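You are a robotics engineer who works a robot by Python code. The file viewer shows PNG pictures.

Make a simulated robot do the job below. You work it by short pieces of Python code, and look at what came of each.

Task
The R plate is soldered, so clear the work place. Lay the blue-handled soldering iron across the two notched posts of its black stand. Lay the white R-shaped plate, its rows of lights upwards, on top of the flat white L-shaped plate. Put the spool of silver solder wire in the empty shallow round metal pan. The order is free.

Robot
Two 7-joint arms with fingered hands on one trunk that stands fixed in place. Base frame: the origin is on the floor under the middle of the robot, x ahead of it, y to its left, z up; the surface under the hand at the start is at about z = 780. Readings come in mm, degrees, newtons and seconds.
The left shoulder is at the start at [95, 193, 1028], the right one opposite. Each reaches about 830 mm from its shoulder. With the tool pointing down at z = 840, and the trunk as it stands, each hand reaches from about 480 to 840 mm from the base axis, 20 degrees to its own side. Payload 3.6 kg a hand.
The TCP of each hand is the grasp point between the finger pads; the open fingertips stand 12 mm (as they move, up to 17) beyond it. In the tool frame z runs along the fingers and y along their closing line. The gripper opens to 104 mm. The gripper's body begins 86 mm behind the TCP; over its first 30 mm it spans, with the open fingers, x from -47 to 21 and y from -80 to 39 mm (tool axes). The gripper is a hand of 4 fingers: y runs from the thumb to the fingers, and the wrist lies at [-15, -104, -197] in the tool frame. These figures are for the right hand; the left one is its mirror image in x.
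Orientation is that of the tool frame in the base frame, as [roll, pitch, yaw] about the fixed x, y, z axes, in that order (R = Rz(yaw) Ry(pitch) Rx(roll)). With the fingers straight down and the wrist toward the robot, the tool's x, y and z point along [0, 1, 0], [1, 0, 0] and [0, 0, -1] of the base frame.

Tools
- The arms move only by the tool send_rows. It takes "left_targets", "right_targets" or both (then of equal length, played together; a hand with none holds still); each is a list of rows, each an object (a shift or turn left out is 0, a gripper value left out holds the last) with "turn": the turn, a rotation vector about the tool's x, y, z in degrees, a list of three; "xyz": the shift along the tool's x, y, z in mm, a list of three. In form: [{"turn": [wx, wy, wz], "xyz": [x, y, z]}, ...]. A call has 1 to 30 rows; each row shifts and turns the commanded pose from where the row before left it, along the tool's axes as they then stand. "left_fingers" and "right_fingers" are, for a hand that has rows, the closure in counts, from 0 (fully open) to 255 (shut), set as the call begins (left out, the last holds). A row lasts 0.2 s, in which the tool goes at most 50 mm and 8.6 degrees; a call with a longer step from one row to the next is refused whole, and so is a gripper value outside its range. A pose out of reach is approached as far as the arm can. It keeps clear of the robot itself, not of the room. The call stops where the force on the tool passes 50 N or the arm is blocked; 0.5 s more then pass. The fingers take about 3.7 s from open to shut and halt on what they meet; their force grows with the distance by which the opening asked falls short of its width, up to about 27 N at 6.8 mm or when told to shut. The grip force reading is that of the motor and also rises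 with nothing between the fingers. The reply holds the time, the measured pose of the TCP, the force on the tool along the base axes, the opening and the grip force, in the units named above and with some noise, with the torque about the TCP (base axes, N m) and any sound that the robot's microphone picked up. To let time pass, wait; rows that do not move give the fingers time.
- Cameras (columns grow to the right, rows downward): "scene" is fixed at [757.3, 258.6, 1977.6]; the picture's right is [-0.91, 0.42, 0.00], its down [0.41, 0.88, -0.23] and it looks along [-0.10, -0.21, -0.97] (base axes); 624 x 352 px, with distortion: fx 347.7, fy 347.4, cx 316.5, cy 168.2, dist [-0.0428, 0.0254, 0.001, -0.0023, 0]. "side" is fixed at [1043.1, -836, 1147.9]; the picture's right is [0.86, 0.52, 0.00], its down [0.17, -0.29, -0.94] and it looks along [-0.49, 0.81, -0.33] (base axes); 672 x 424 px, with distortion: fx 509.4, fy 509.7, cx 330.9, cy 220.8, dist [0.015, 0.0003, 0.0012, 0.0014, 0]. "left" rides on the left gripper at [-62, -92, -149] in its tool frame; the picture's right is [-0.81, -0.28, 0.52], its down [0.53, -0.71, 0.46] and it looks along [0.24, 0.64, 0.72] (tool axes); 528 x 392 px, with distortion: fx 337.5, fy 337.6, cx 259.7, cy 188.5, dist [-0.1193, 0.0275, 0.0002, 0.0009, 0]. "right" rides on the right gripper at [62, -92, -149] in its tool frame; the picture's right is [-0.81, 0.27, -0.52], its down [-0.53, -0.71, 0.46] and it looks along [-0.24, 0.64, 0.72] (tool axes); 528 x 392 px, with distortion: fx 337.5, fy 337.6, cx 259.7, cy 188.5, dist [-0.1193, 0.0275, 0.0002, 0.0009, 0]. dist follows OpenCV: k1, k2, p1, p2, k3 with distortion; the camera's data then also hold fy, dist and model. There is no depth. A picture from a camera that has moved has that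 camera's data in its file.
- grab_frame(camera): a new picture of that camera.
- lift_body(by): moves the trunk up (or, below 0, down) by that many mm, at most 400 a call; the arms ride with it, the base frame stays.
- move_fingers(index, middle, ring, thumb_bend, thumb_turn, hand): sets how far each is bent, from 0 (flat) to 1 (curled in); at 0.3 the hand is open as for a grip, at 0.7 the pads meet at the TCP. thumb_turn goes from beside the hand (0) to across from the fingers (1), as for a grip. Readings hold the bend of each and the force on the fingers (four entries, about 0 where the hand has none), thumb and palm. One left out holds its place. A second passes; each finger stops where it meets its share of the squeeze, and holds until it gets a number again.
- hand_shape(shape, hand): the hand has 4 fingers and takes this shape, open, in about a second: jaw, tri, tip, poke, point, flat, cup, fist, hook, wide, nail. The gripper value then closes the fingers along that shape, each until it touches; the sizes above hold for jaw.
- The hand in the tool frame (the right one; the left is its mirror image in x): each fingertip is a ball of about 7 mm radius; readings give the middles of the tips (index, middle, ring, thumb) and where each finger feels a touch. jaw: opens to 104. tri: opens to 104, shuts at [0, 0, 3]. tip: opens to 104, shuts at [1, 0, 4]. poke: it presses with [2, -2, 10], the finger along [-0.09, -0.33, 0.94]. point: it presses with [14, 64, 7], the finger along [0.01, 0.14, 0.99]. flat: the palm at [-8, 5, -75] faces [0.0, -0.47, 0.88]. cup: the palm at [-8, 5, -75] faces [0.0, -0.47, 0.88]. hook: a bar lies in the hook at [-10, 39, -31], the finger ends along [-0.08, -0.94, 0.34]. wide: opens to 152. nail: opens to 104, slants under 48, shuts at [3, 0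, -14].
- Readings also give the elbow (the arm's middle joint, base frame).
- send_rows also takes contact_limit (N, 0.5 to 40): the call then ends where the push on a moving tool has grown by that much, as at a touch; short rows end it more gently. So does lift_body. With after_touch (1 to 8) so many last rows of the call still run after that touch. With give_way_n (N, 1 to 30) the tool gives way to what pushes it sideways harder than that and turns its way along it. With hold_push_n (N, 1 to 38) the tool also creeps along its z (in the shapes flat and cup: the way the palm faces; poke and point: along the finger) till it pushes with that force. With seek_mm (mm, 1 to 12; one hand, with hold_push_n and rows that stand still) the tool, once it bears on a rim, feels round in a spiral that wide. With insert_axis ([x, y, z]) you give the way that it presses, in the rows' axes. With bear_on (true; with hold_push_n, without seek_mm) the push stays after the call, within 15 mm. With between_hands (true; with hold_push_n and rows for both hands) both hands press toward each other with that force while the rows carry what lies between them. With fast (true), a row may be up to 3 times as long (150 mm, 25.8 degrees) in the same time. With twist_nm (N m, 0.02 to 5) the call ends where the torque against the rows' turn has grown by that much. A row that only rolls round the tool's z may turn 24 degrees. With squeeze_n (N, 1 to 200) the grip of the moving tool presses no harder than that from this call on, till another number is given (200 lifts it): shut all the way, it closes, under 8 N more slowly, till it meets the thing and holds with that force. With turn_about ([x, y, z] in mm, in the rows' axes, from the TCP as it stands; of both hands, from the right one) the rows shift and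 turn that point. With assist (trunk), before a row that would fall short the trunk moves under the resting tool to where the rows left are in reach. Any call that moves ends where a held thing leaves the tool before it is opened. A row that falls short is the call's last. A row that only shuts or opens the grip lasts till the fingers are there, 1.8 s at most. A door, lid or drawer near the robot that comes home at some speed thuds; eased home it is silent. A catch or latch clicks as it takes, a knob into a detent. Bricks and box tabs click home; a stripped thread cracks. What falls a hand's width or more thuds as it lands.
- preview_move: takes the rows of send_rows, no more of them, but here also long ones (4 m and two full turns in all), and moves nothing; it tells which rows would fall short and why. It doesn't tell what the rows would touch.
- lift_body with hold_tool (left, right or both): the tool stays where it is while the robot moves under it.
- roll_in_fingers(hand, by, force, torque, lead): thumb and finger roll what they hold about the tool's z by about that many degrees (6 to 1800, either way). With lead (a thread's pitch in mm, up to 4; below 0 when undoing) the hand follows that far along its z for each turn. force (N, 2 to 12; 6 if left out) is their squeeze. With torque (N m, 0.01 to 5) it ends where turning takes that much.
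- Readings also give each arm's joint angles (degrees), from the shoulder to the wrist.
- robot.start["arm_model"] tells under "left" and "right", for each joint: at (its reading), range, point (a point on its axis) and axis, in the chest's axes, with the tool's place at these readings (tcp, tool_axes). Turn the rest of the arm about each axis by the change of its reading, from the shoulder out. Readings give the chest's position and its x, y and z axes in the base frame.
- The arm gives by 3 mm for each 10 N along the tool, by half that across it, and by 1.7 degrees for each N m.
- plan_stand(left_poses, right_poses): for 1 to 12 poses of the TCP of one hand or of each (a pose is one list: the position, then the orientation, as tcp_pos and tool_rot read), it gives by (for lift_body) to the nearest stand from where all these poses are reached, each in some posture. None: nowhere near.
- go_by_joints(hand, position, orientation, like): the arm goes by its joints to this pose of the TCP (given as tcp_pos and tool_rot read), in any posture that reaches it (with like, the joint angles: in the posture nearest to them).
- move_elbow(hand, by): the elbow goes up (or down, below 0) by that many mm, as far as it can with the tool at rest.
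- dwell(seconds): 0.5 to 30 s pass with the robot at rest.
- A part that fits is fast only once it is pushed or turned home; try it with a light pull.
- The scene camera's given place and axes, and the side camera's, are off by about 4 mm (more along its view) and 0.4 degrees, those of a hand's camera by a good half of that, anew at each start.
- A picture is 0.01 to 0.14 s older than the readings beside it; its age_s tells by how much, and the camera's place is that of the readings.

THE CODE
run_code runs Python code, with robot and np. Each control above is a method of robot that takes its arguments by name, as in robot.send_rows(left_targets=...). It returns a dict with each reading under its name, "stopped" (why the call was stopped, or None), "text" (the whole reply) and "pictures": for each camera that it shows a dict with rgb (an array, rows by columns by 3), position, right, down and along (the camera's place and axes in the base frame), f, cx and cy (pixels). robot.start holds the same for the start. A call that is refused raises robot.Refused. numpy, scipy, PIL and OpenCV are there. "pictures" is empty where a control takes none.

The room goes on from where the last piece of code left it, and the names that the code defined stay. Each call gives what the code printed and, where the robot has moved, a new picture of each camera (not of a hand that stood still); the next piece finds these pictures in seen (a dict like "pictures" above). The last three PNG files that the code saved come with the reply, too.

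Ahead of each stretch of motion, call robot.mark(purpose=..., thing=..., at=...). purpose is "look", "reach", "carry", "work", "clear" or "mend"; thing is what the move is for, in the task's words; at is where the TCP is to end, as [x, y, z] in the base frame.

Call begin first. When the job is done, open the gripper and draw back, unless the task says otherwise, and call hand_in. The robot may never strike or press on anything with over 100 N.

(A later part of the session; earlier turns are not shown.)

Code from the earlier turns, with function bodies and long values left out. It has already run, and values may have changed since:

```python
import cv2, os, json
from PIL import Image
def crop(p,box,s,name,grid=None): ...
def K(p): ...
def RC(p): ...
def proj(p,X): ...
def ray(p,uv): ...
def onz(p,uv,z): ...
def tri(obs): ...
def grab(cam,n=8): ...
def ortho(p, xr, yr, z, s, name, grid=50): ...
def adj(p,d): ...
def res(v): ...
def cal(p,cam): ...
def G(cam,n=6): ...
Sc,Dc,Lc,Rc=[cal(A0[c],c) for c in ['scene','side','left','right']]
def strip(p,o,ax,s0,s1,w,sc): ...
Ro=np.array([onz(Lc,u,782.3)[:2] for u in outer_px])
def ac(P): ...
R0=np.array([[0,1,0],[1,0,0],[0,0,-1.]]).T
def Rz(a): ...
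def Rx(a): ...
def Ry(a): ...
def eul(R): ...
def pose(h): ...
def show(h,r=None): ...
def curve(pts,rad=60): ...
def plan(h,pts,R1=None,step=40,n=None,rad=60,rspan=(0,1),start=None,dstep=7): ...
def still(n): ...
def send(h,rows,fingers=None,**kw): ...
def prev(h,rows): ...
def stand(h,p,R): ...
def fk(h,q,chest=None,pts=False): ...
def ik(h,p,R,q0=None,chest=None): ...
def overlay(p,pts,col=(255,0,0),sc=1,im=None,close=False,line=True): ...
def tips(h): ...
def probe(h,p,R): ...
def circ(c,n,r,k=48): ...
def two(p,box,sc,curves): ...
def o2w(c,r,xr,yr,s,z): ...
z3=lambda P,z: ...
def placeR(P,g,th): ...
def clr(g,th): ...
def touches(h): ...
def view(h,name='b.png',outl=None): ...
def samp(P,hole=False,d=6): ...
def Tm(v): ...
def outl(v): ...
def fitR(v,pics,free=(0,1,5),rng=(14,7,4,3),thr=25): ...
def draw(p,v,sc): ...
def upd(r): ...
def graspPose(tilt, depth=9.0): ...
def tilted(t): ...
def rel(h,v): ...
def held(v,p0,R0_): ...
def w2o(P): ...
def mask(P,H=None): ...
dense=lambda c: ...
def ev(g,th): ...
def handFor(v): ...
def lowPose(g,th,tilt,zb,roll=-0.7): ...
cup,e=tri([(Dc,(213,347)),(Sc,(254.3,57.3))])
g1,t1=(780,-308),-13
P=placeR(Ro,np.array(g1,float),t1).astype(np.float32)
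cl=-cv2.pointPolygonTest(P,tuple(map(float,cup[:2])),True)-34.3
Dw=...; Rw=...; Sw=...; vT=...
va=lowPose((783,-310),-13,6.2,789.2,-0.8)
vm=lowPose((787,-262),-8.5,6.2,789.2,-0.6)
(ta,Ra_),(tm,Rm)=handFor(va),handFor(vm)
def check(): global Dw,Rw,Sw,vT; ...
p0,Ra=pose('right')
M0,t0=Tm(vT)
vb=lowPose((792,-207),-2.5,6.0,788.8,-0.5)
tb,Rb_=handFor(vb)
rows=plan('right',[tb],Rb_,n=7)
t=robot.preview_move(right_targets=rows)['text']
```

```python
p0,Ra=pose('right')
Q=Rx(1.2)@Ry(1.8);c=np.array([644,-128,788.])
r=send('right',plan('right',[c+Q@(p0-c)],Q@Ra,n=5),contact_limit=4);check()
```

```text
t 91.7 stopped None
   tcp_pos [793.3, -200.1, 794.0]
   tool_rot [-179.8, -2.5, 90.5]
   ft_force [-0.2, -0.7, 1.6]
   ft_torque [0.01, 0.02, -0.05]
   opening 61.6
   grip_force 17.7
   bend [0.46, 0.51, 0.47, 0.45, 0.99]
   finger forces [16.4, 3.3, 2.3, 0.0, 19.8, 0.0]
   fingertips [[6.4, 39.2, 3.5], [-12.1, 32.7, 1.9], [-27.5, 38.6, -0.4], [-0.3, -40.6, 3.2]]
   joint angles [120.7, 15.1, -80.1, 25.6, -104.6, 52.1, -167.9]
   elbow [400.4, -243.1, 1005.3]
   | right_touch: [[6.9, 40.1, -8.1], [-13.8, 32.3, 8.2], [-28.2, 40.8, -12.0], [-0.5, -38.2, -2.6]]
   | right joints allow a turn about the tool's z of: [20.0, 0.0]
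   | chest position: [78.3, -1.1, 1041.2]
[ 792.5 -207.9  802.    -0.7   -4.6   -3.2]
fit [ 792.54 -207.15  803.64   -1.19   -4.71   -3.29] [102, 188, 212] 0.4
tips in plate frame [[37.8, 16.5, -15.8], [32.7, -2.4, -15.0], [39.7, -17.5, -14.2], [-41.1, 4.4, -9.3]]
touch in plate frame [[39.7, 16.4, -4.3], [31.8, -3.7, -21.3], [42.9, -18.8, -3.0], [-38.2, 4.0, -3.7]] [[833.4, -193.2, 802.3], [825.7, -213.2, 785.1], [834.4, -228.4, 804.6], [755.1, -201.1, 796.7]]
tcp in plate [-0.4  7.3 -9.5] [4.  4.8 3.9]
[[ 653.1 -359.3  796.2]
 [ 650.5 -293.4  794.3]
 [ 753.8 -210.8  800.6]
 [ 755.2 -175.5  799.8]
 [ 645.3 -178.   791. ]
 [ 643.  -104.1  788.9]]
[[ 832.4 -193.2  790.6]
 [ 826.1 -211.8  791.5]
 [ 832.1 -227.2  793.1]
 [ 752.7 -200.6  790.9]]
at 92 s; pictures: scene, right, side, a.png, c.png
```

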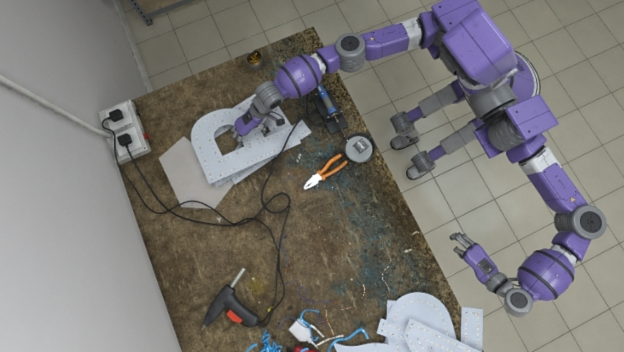

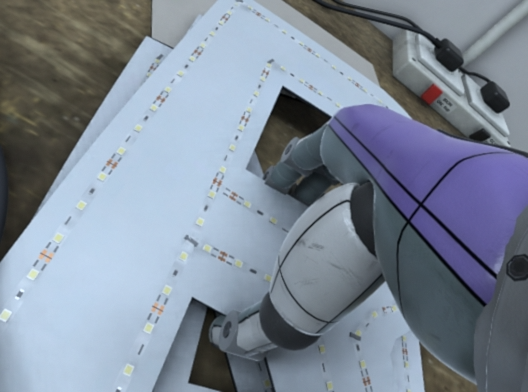

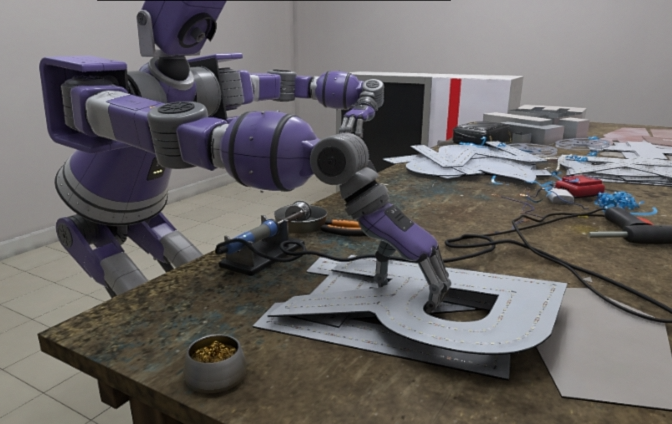

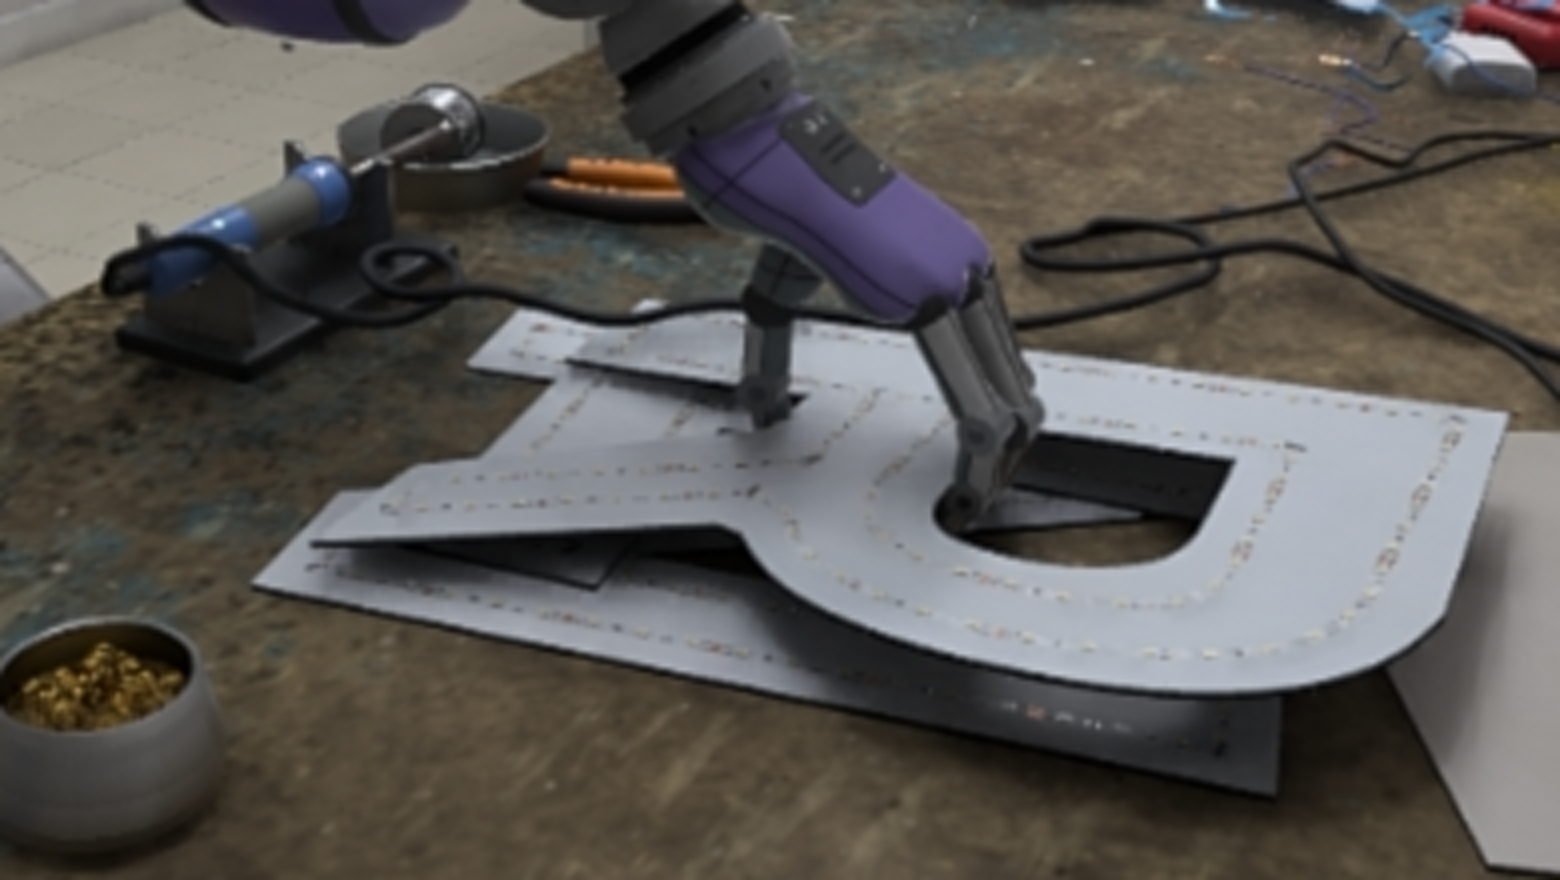

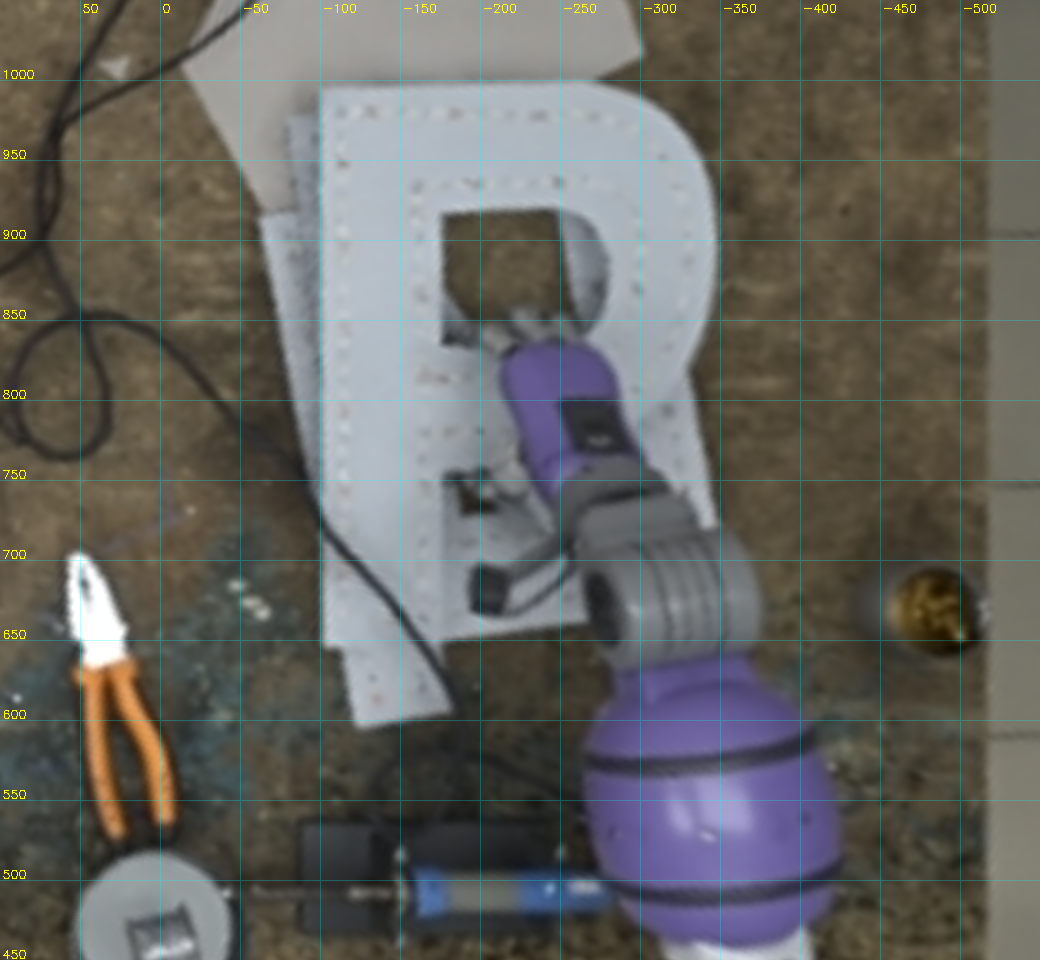

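```python
robot.mark(purpose='clear',thing='white R-shaped plate',at=[560,-300,1000])
r=send('right',still(1),fingers=42)
Rw=G('right');Sw=G('scene');Dw=G('side')
vF=fitR([792,-207,790,0,0,-3.2],[Rw,Sw,Dw],free=range(6),rng=(7,4,3));rel('right',vF)
crop(Dw,(190,180,580,400),4,'a.png');Image.fromarray(draw(Rw,vF,2)).save('b.png')
```

```text
t 93.4 stopped None
   tcp_pos [793.3, -200.0, 793.5]
   tool_rot [-179.4, -2.8, 90.4]
   ft_force [-0.1, 0.6, 2.5]
   ft_torque [0.0, -0.08, 0.01]
   opening 89.9
   grip_force 0.1
   bend [0.36, 0.36, 0.37, 0.35, 0.98]
   finger forces [1.2, 0.1, 0.0, 0.0, 0.0, 0.0]
   fingertips [[6.4, 51.1, 3.7], [-11.0, 51.1, 3.5], [-27.7, 50.8, 0.0], [-0.2, -51.3, 3.8]]
   joint angles [120.8, 14.2, -79.7, 23.5, -104.0, 52.2, -169.3]
   elbow [403.9, -241.6, 1002.0]
   | left_mean force: [-0.08, 0.05, -0.03]
   | right_mean force: [-0.06, -0.44, 1.71]
   | right_touch: [[7.5, 53.1, 9.8], -, -, -]
   | right joints allow a turn about the tool's z of: [20.0, 0.0]
   | chest position: [78.3, -1.1, 1041.2]
fit [ 788.68 -208.18  789.72   -0.01    0.14   -2.82] [92, 156, 211] 0.39
tips in plate frame [[54.8, 17.8, 0.0], [55.8, 0.5, -0.6], [56.5, -16.4, 2.0], [-47.0, 5.5, 0.4]]
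touch in plate frame [[56.7, 19.4, -6.1]] [[846.2, -191.6, 783.5]]
tcp in plate [4.2 8.4 3.8] [2.8 0.5 3.2]
at 93 s; pictures: scene, right, side, a.png, b.png
```

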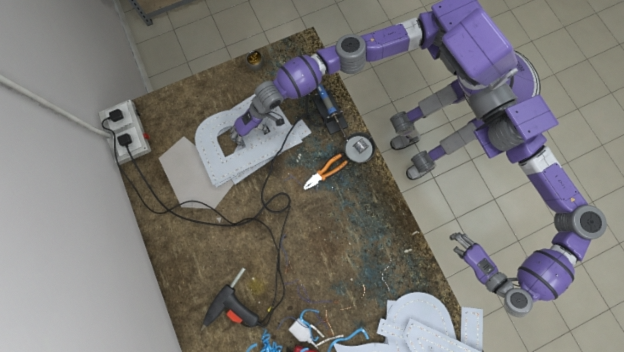

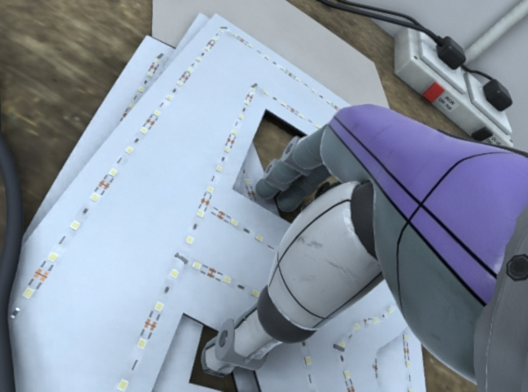

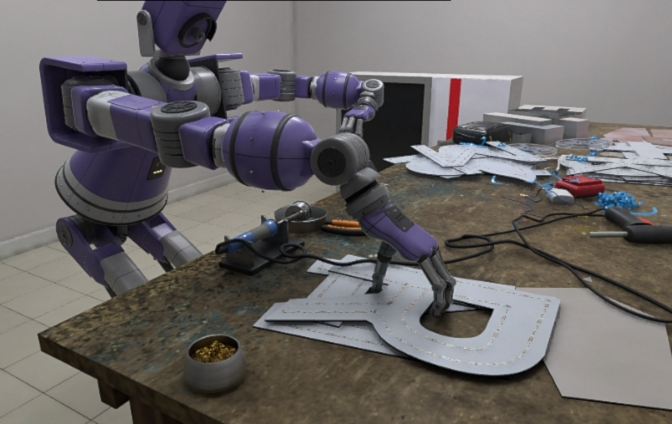

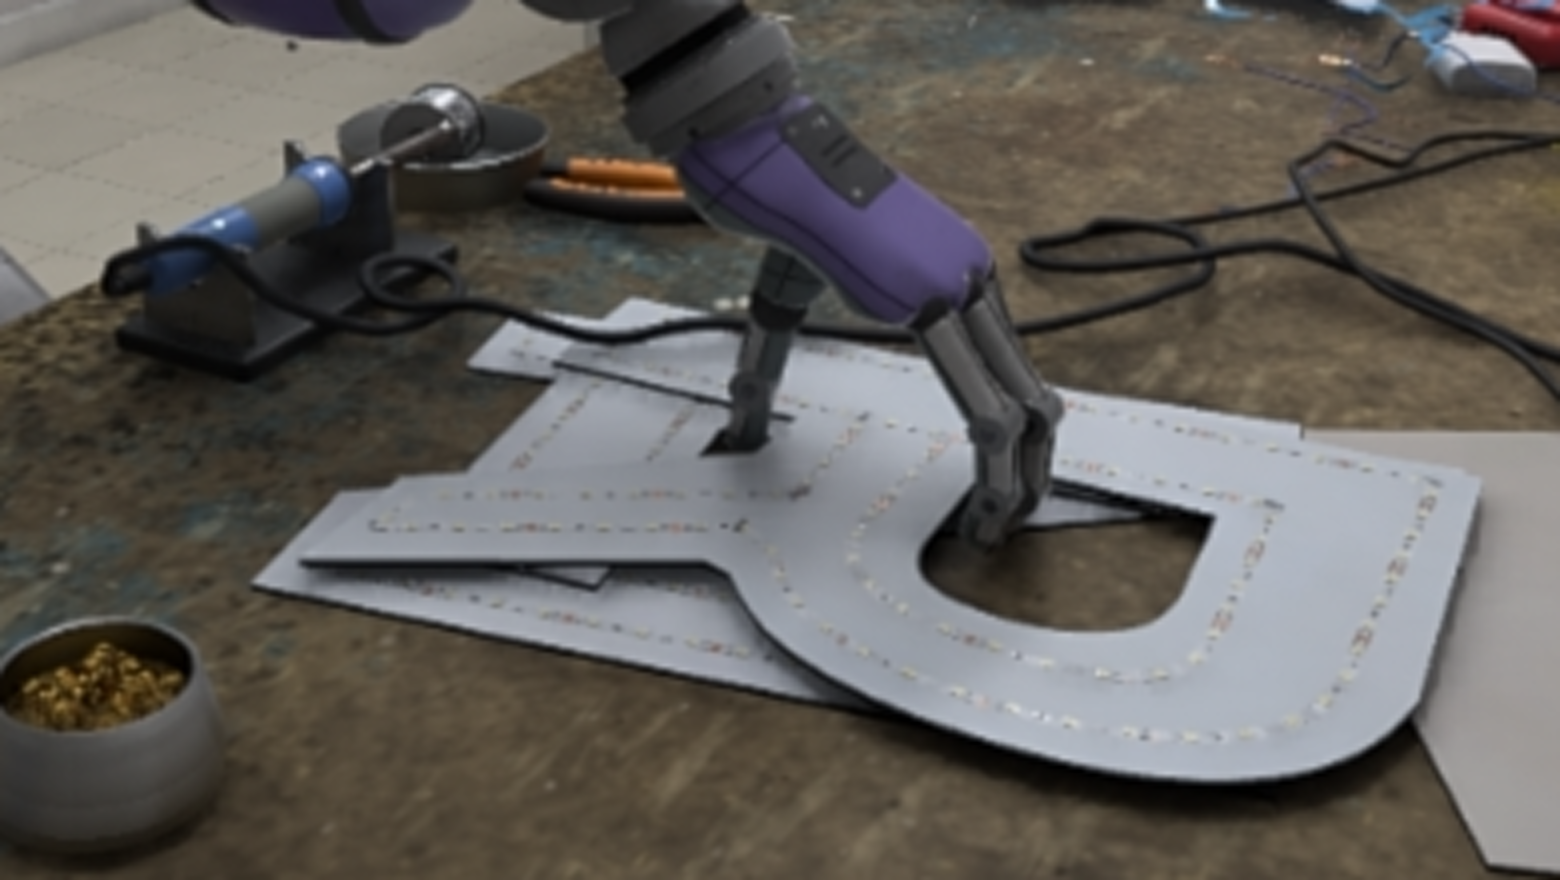

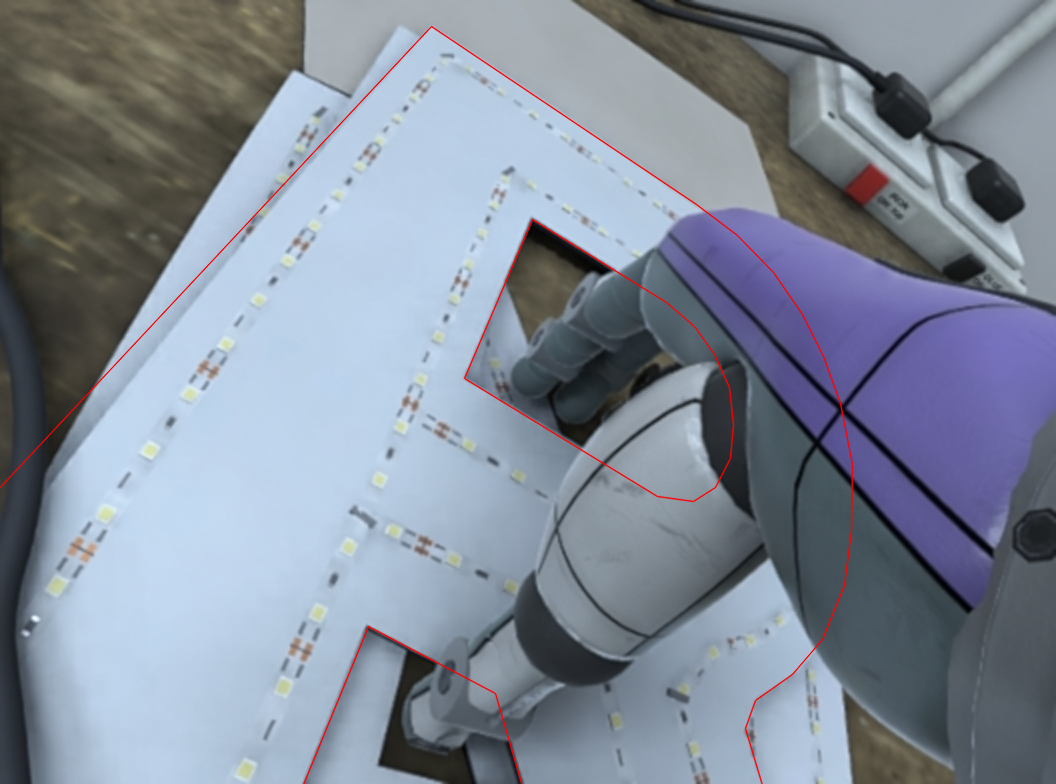

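```python
p,R=pose('right')
end=[520,-200,1000]
robot.mark(purpose='clear',thing='white R-shaped plate',at=end)
rows=plan('right',[p+[-6,0,95],end],Rz(-4)@R0,step=35,rspan=(.2,1),rad=55)
t=robot.preview_move(right_targets=rows)['text'];print(t)
if t.startswith('every'):
    r=upd(robot.send_rows(right_targets=rows,right_fingers=0,left_targets=still(len(rows)),left_fingers=0));show('right');print(r['left_opening'],r['left_finger forces'])
    Rw=G('right');Sw=G('scene');Dw=G('side')
    vF=fitR(vF,[Rw,Sw,Dw],free=range(6),rng=(7,4,3));print(ev(vF[:2],vF[5]))
    crop(Dw,(170,180,600,410),3.5,'a.png');crop(Rw,(0,0,400,392),3,'b.png')
    Image.fromarray(np.hstack([ortho(Sc,(380,1300),(-550,650),782,.7,None),ortho(Sw,(380,1300),(-550,650),782,.7,None)])).save('c.png')
```

```text
every row is in reach
right fingertips at the last pose, as now bent (base frame): [[572.0, -198.0, 996.0], [570.0, -215.0, 996.0], [569.0, -232.0, 1000.0], [469.0, -197.0, 997.0]]
t 96.5 stopped None
   tcp_pos [519.6, -200.3, 1001.0]
   tool_rot [179.9, 0.1, 86.1]
   ft_force [0.6, 0.6, 0.0]
   ft_torque [-0.03, 0.02, 0.01]
   opening 99.3
   grip_force 0.1
   bend [0.3, 0.3, 0.3, 0.32, 0.97]
   finger forces [0.0, 0.0, 0.0, 0.0, 0.0, 0.1]
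   fingertips [[5.9, 58.9, 2.2], [-10.5, 58.7, 4.0], [-28.2, 60.4, 0.6], [0.1, -60.0, 1.6]]
   joint angles [142.1, 57.1, -75.3, 117.5, -103.0, 94.3, -118.3]
   elbow [279.4, -440.7, 1089.6]
   | left joints allow a turn about the tool's z of: [40.0, -290.0]
   | right joints allow a turn about the tool's z of: [110.0, -40.0]
   | chest position: [78.4, -1.1, 1041.2]
97.1 [0.1, 0.0, 0.1, 0.0, 0.0, 0.0]
fit [ 788.66 -206.01  789.05    0.3     0.19   -2.88] [187, 155, 234] 0.4
(39.667200792266996, -39.79605963443219, np.float64(0.7978356862101681), array([ 825.80747184, -207.6195215 ]), np.float64(591.0825565366997))
at 98 s; pictures: scene, right, left, side, a.png, b.png, c.png
```

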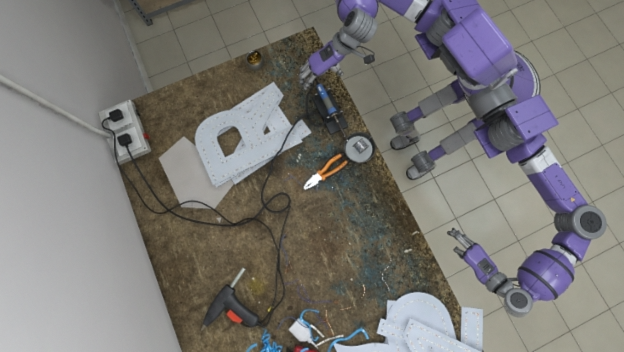

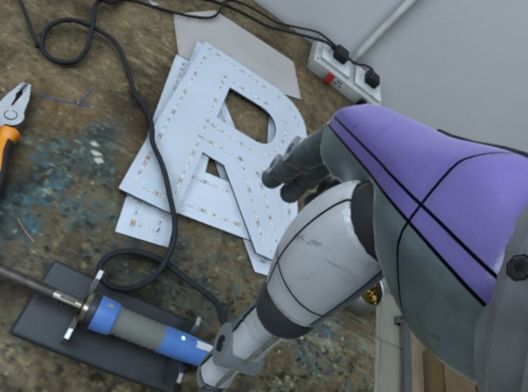

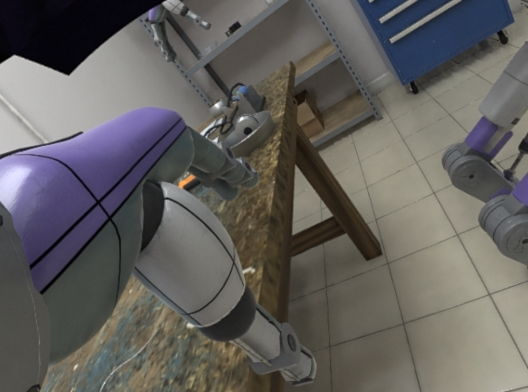

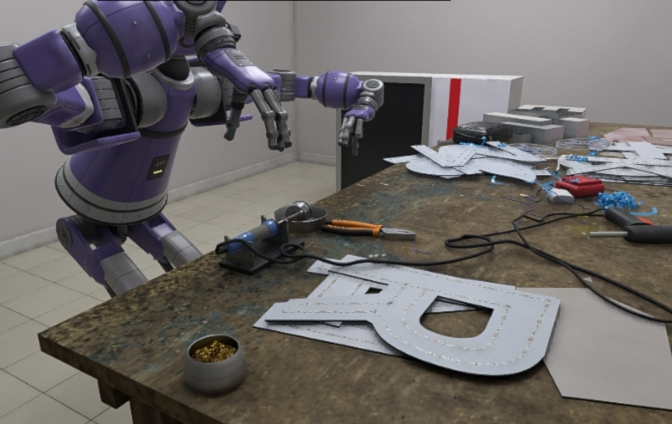

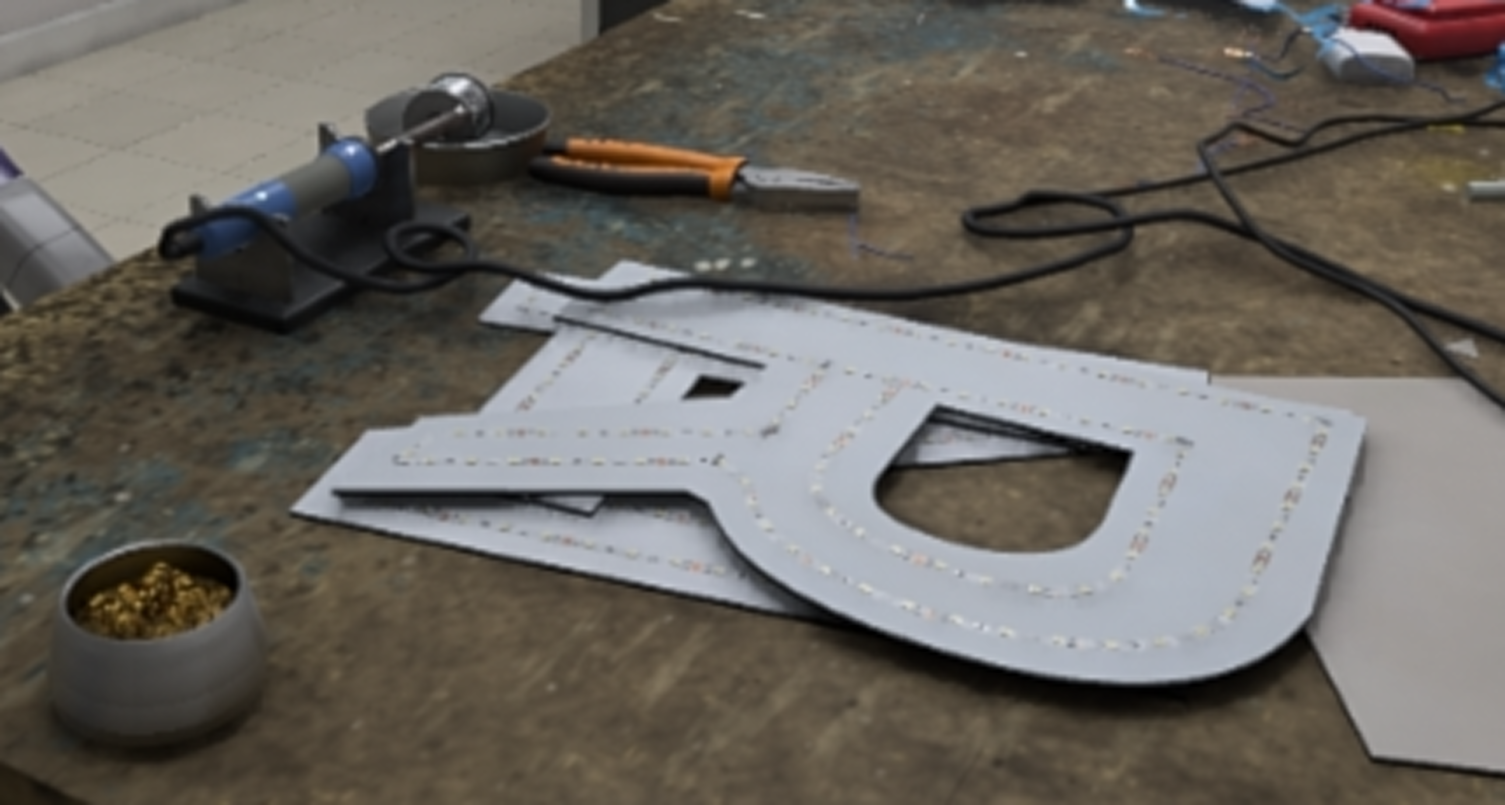

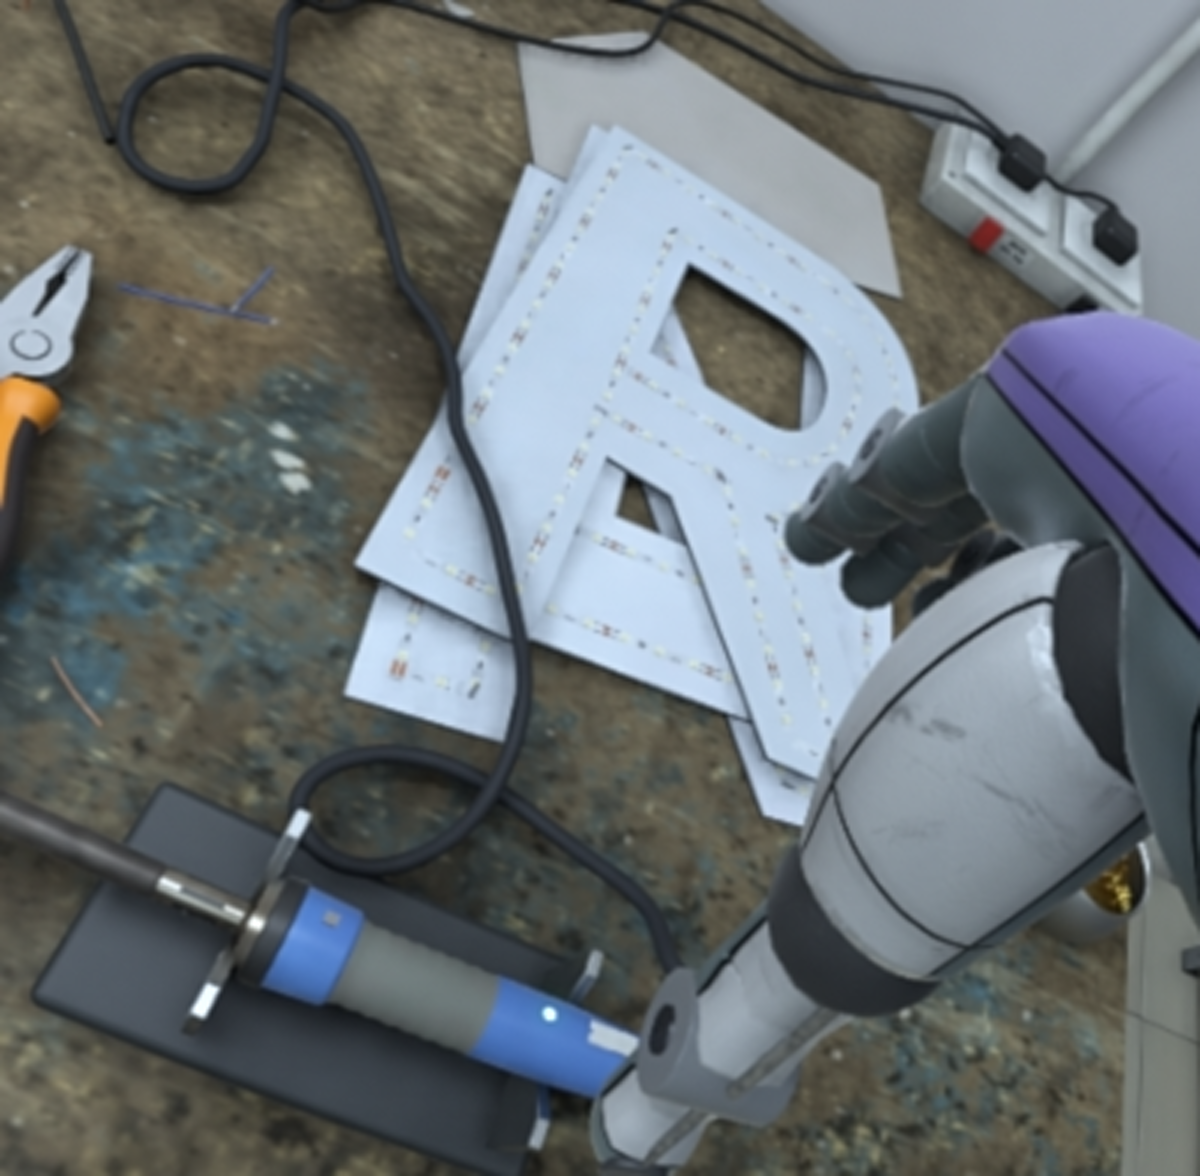

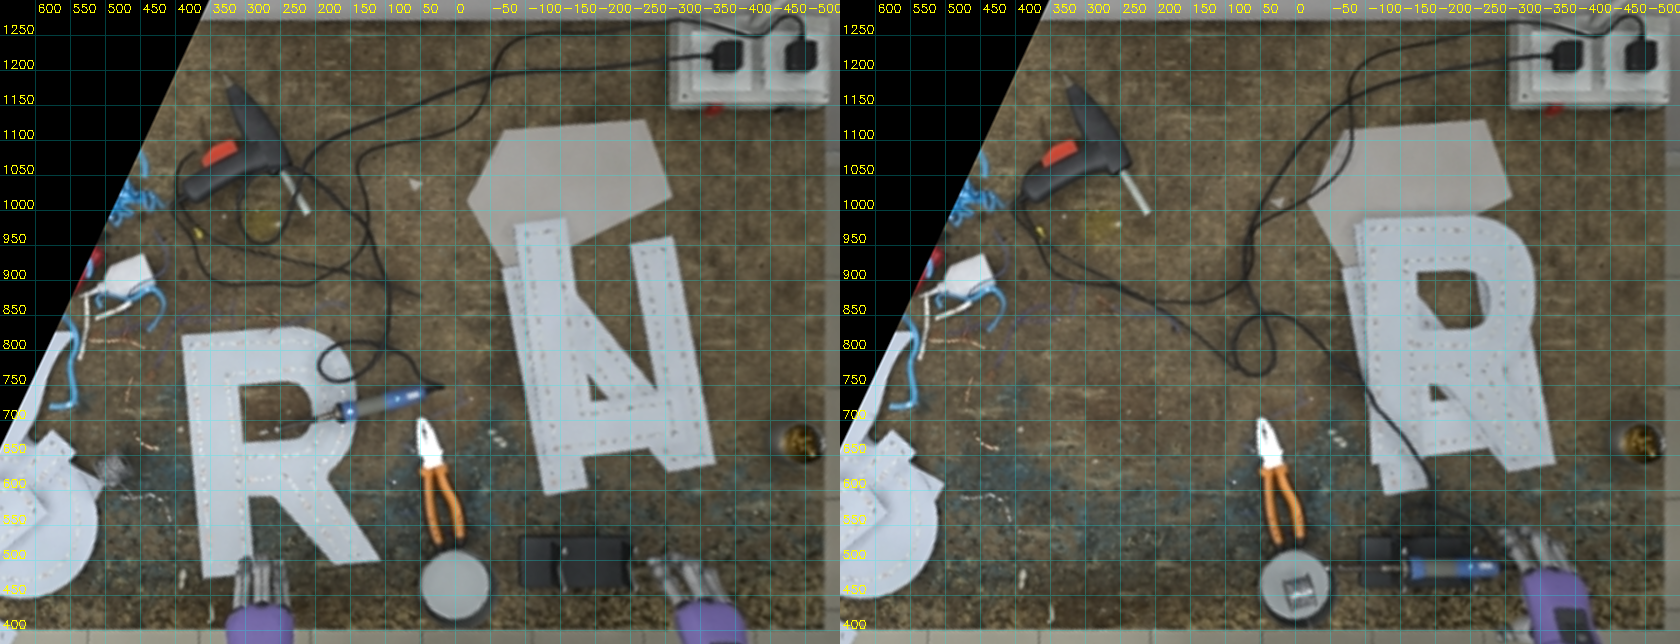

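```python
print('led',tri([(Rw,(183,337.6)),(Dw,(244.3,236))]))
a=np.array([498.8,-235.5,827.8]);b=np.array([498.8,-134.9,824.2]);u=(b-a)/np.linalg.norm(b-a)
line=np.linspace(a-u*33,a+u*207,20)
Image.fromarray(two(Dw,(200,190,340,285),9,[line])).save('a.png')
Image.fromarray(two(Rw,(0,240,240,392),5,[line])).save('b.png')
crop(Sw,(300,70,390,175),9,'c.png')
```

```text
led (array([ 504.5, -223.8,  836.2]), [array([0.2, 0.6]), array([ 0.4, -0. ])])
at 98 s; pictures: a.png, b.png, c.png
```

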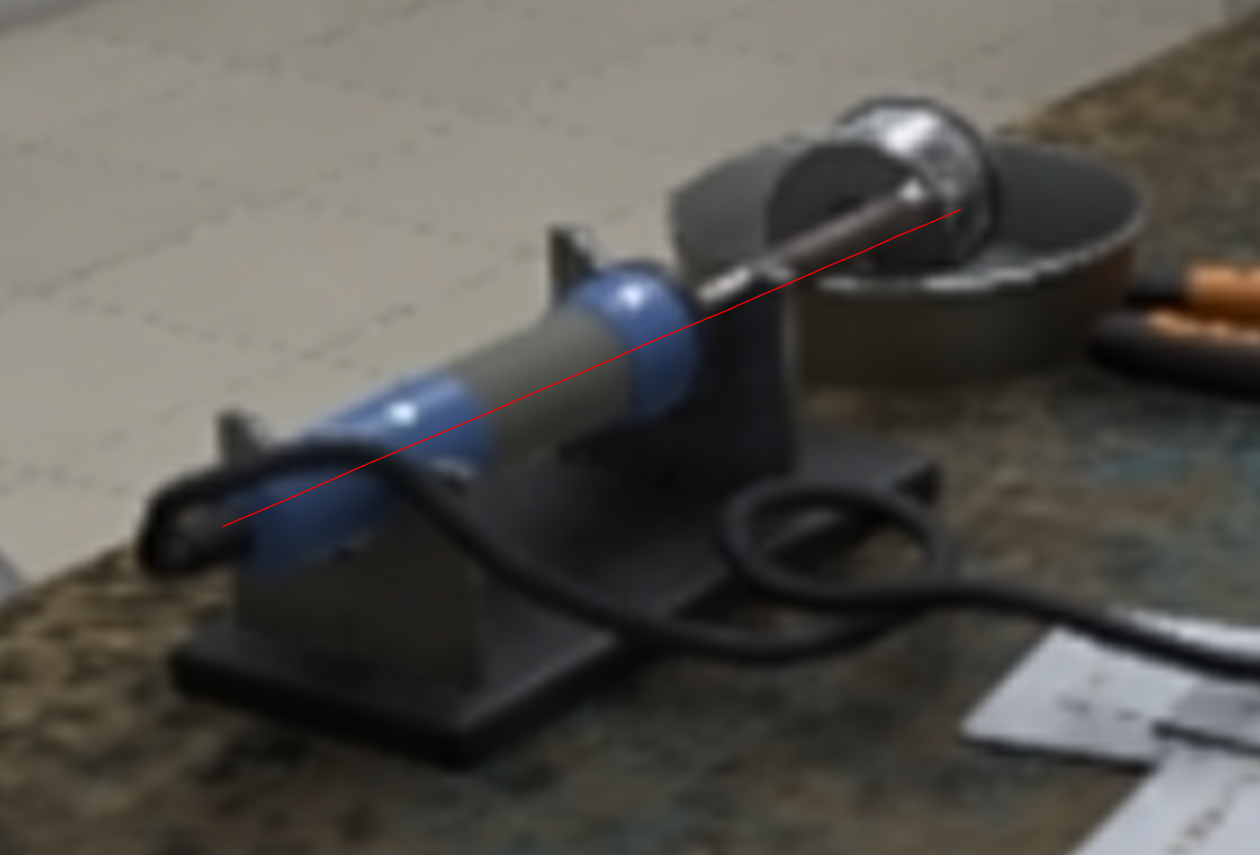

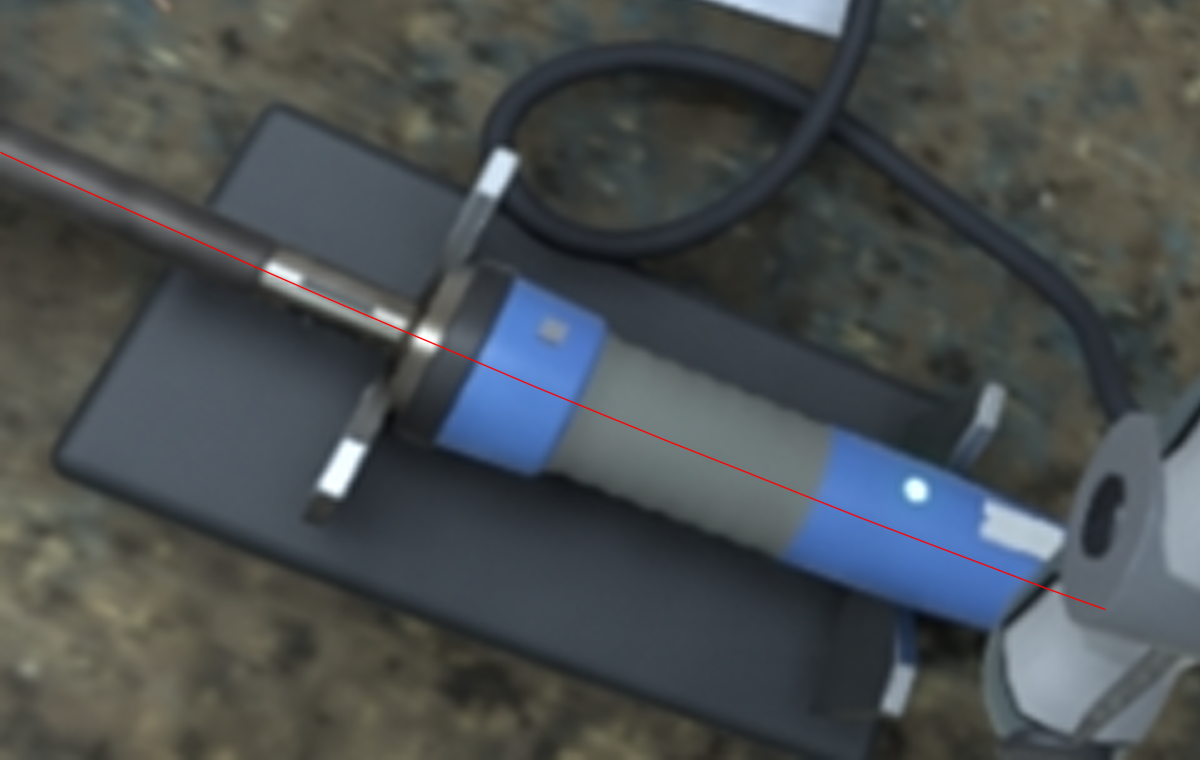

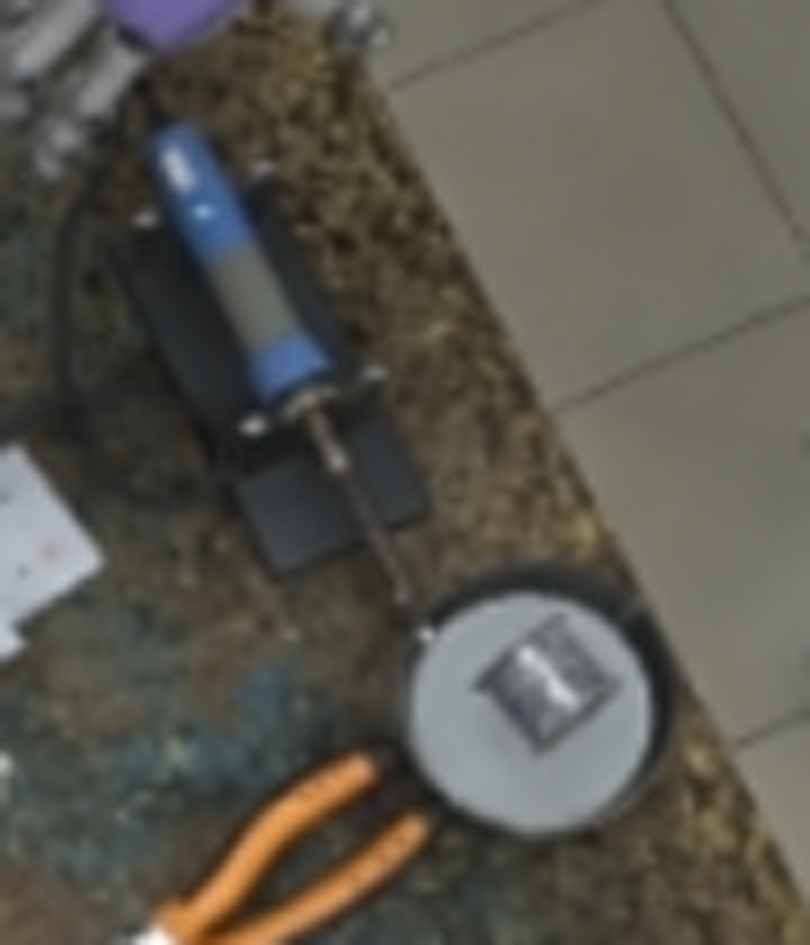

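Request:
hand_in()

```text
Handed in.
```

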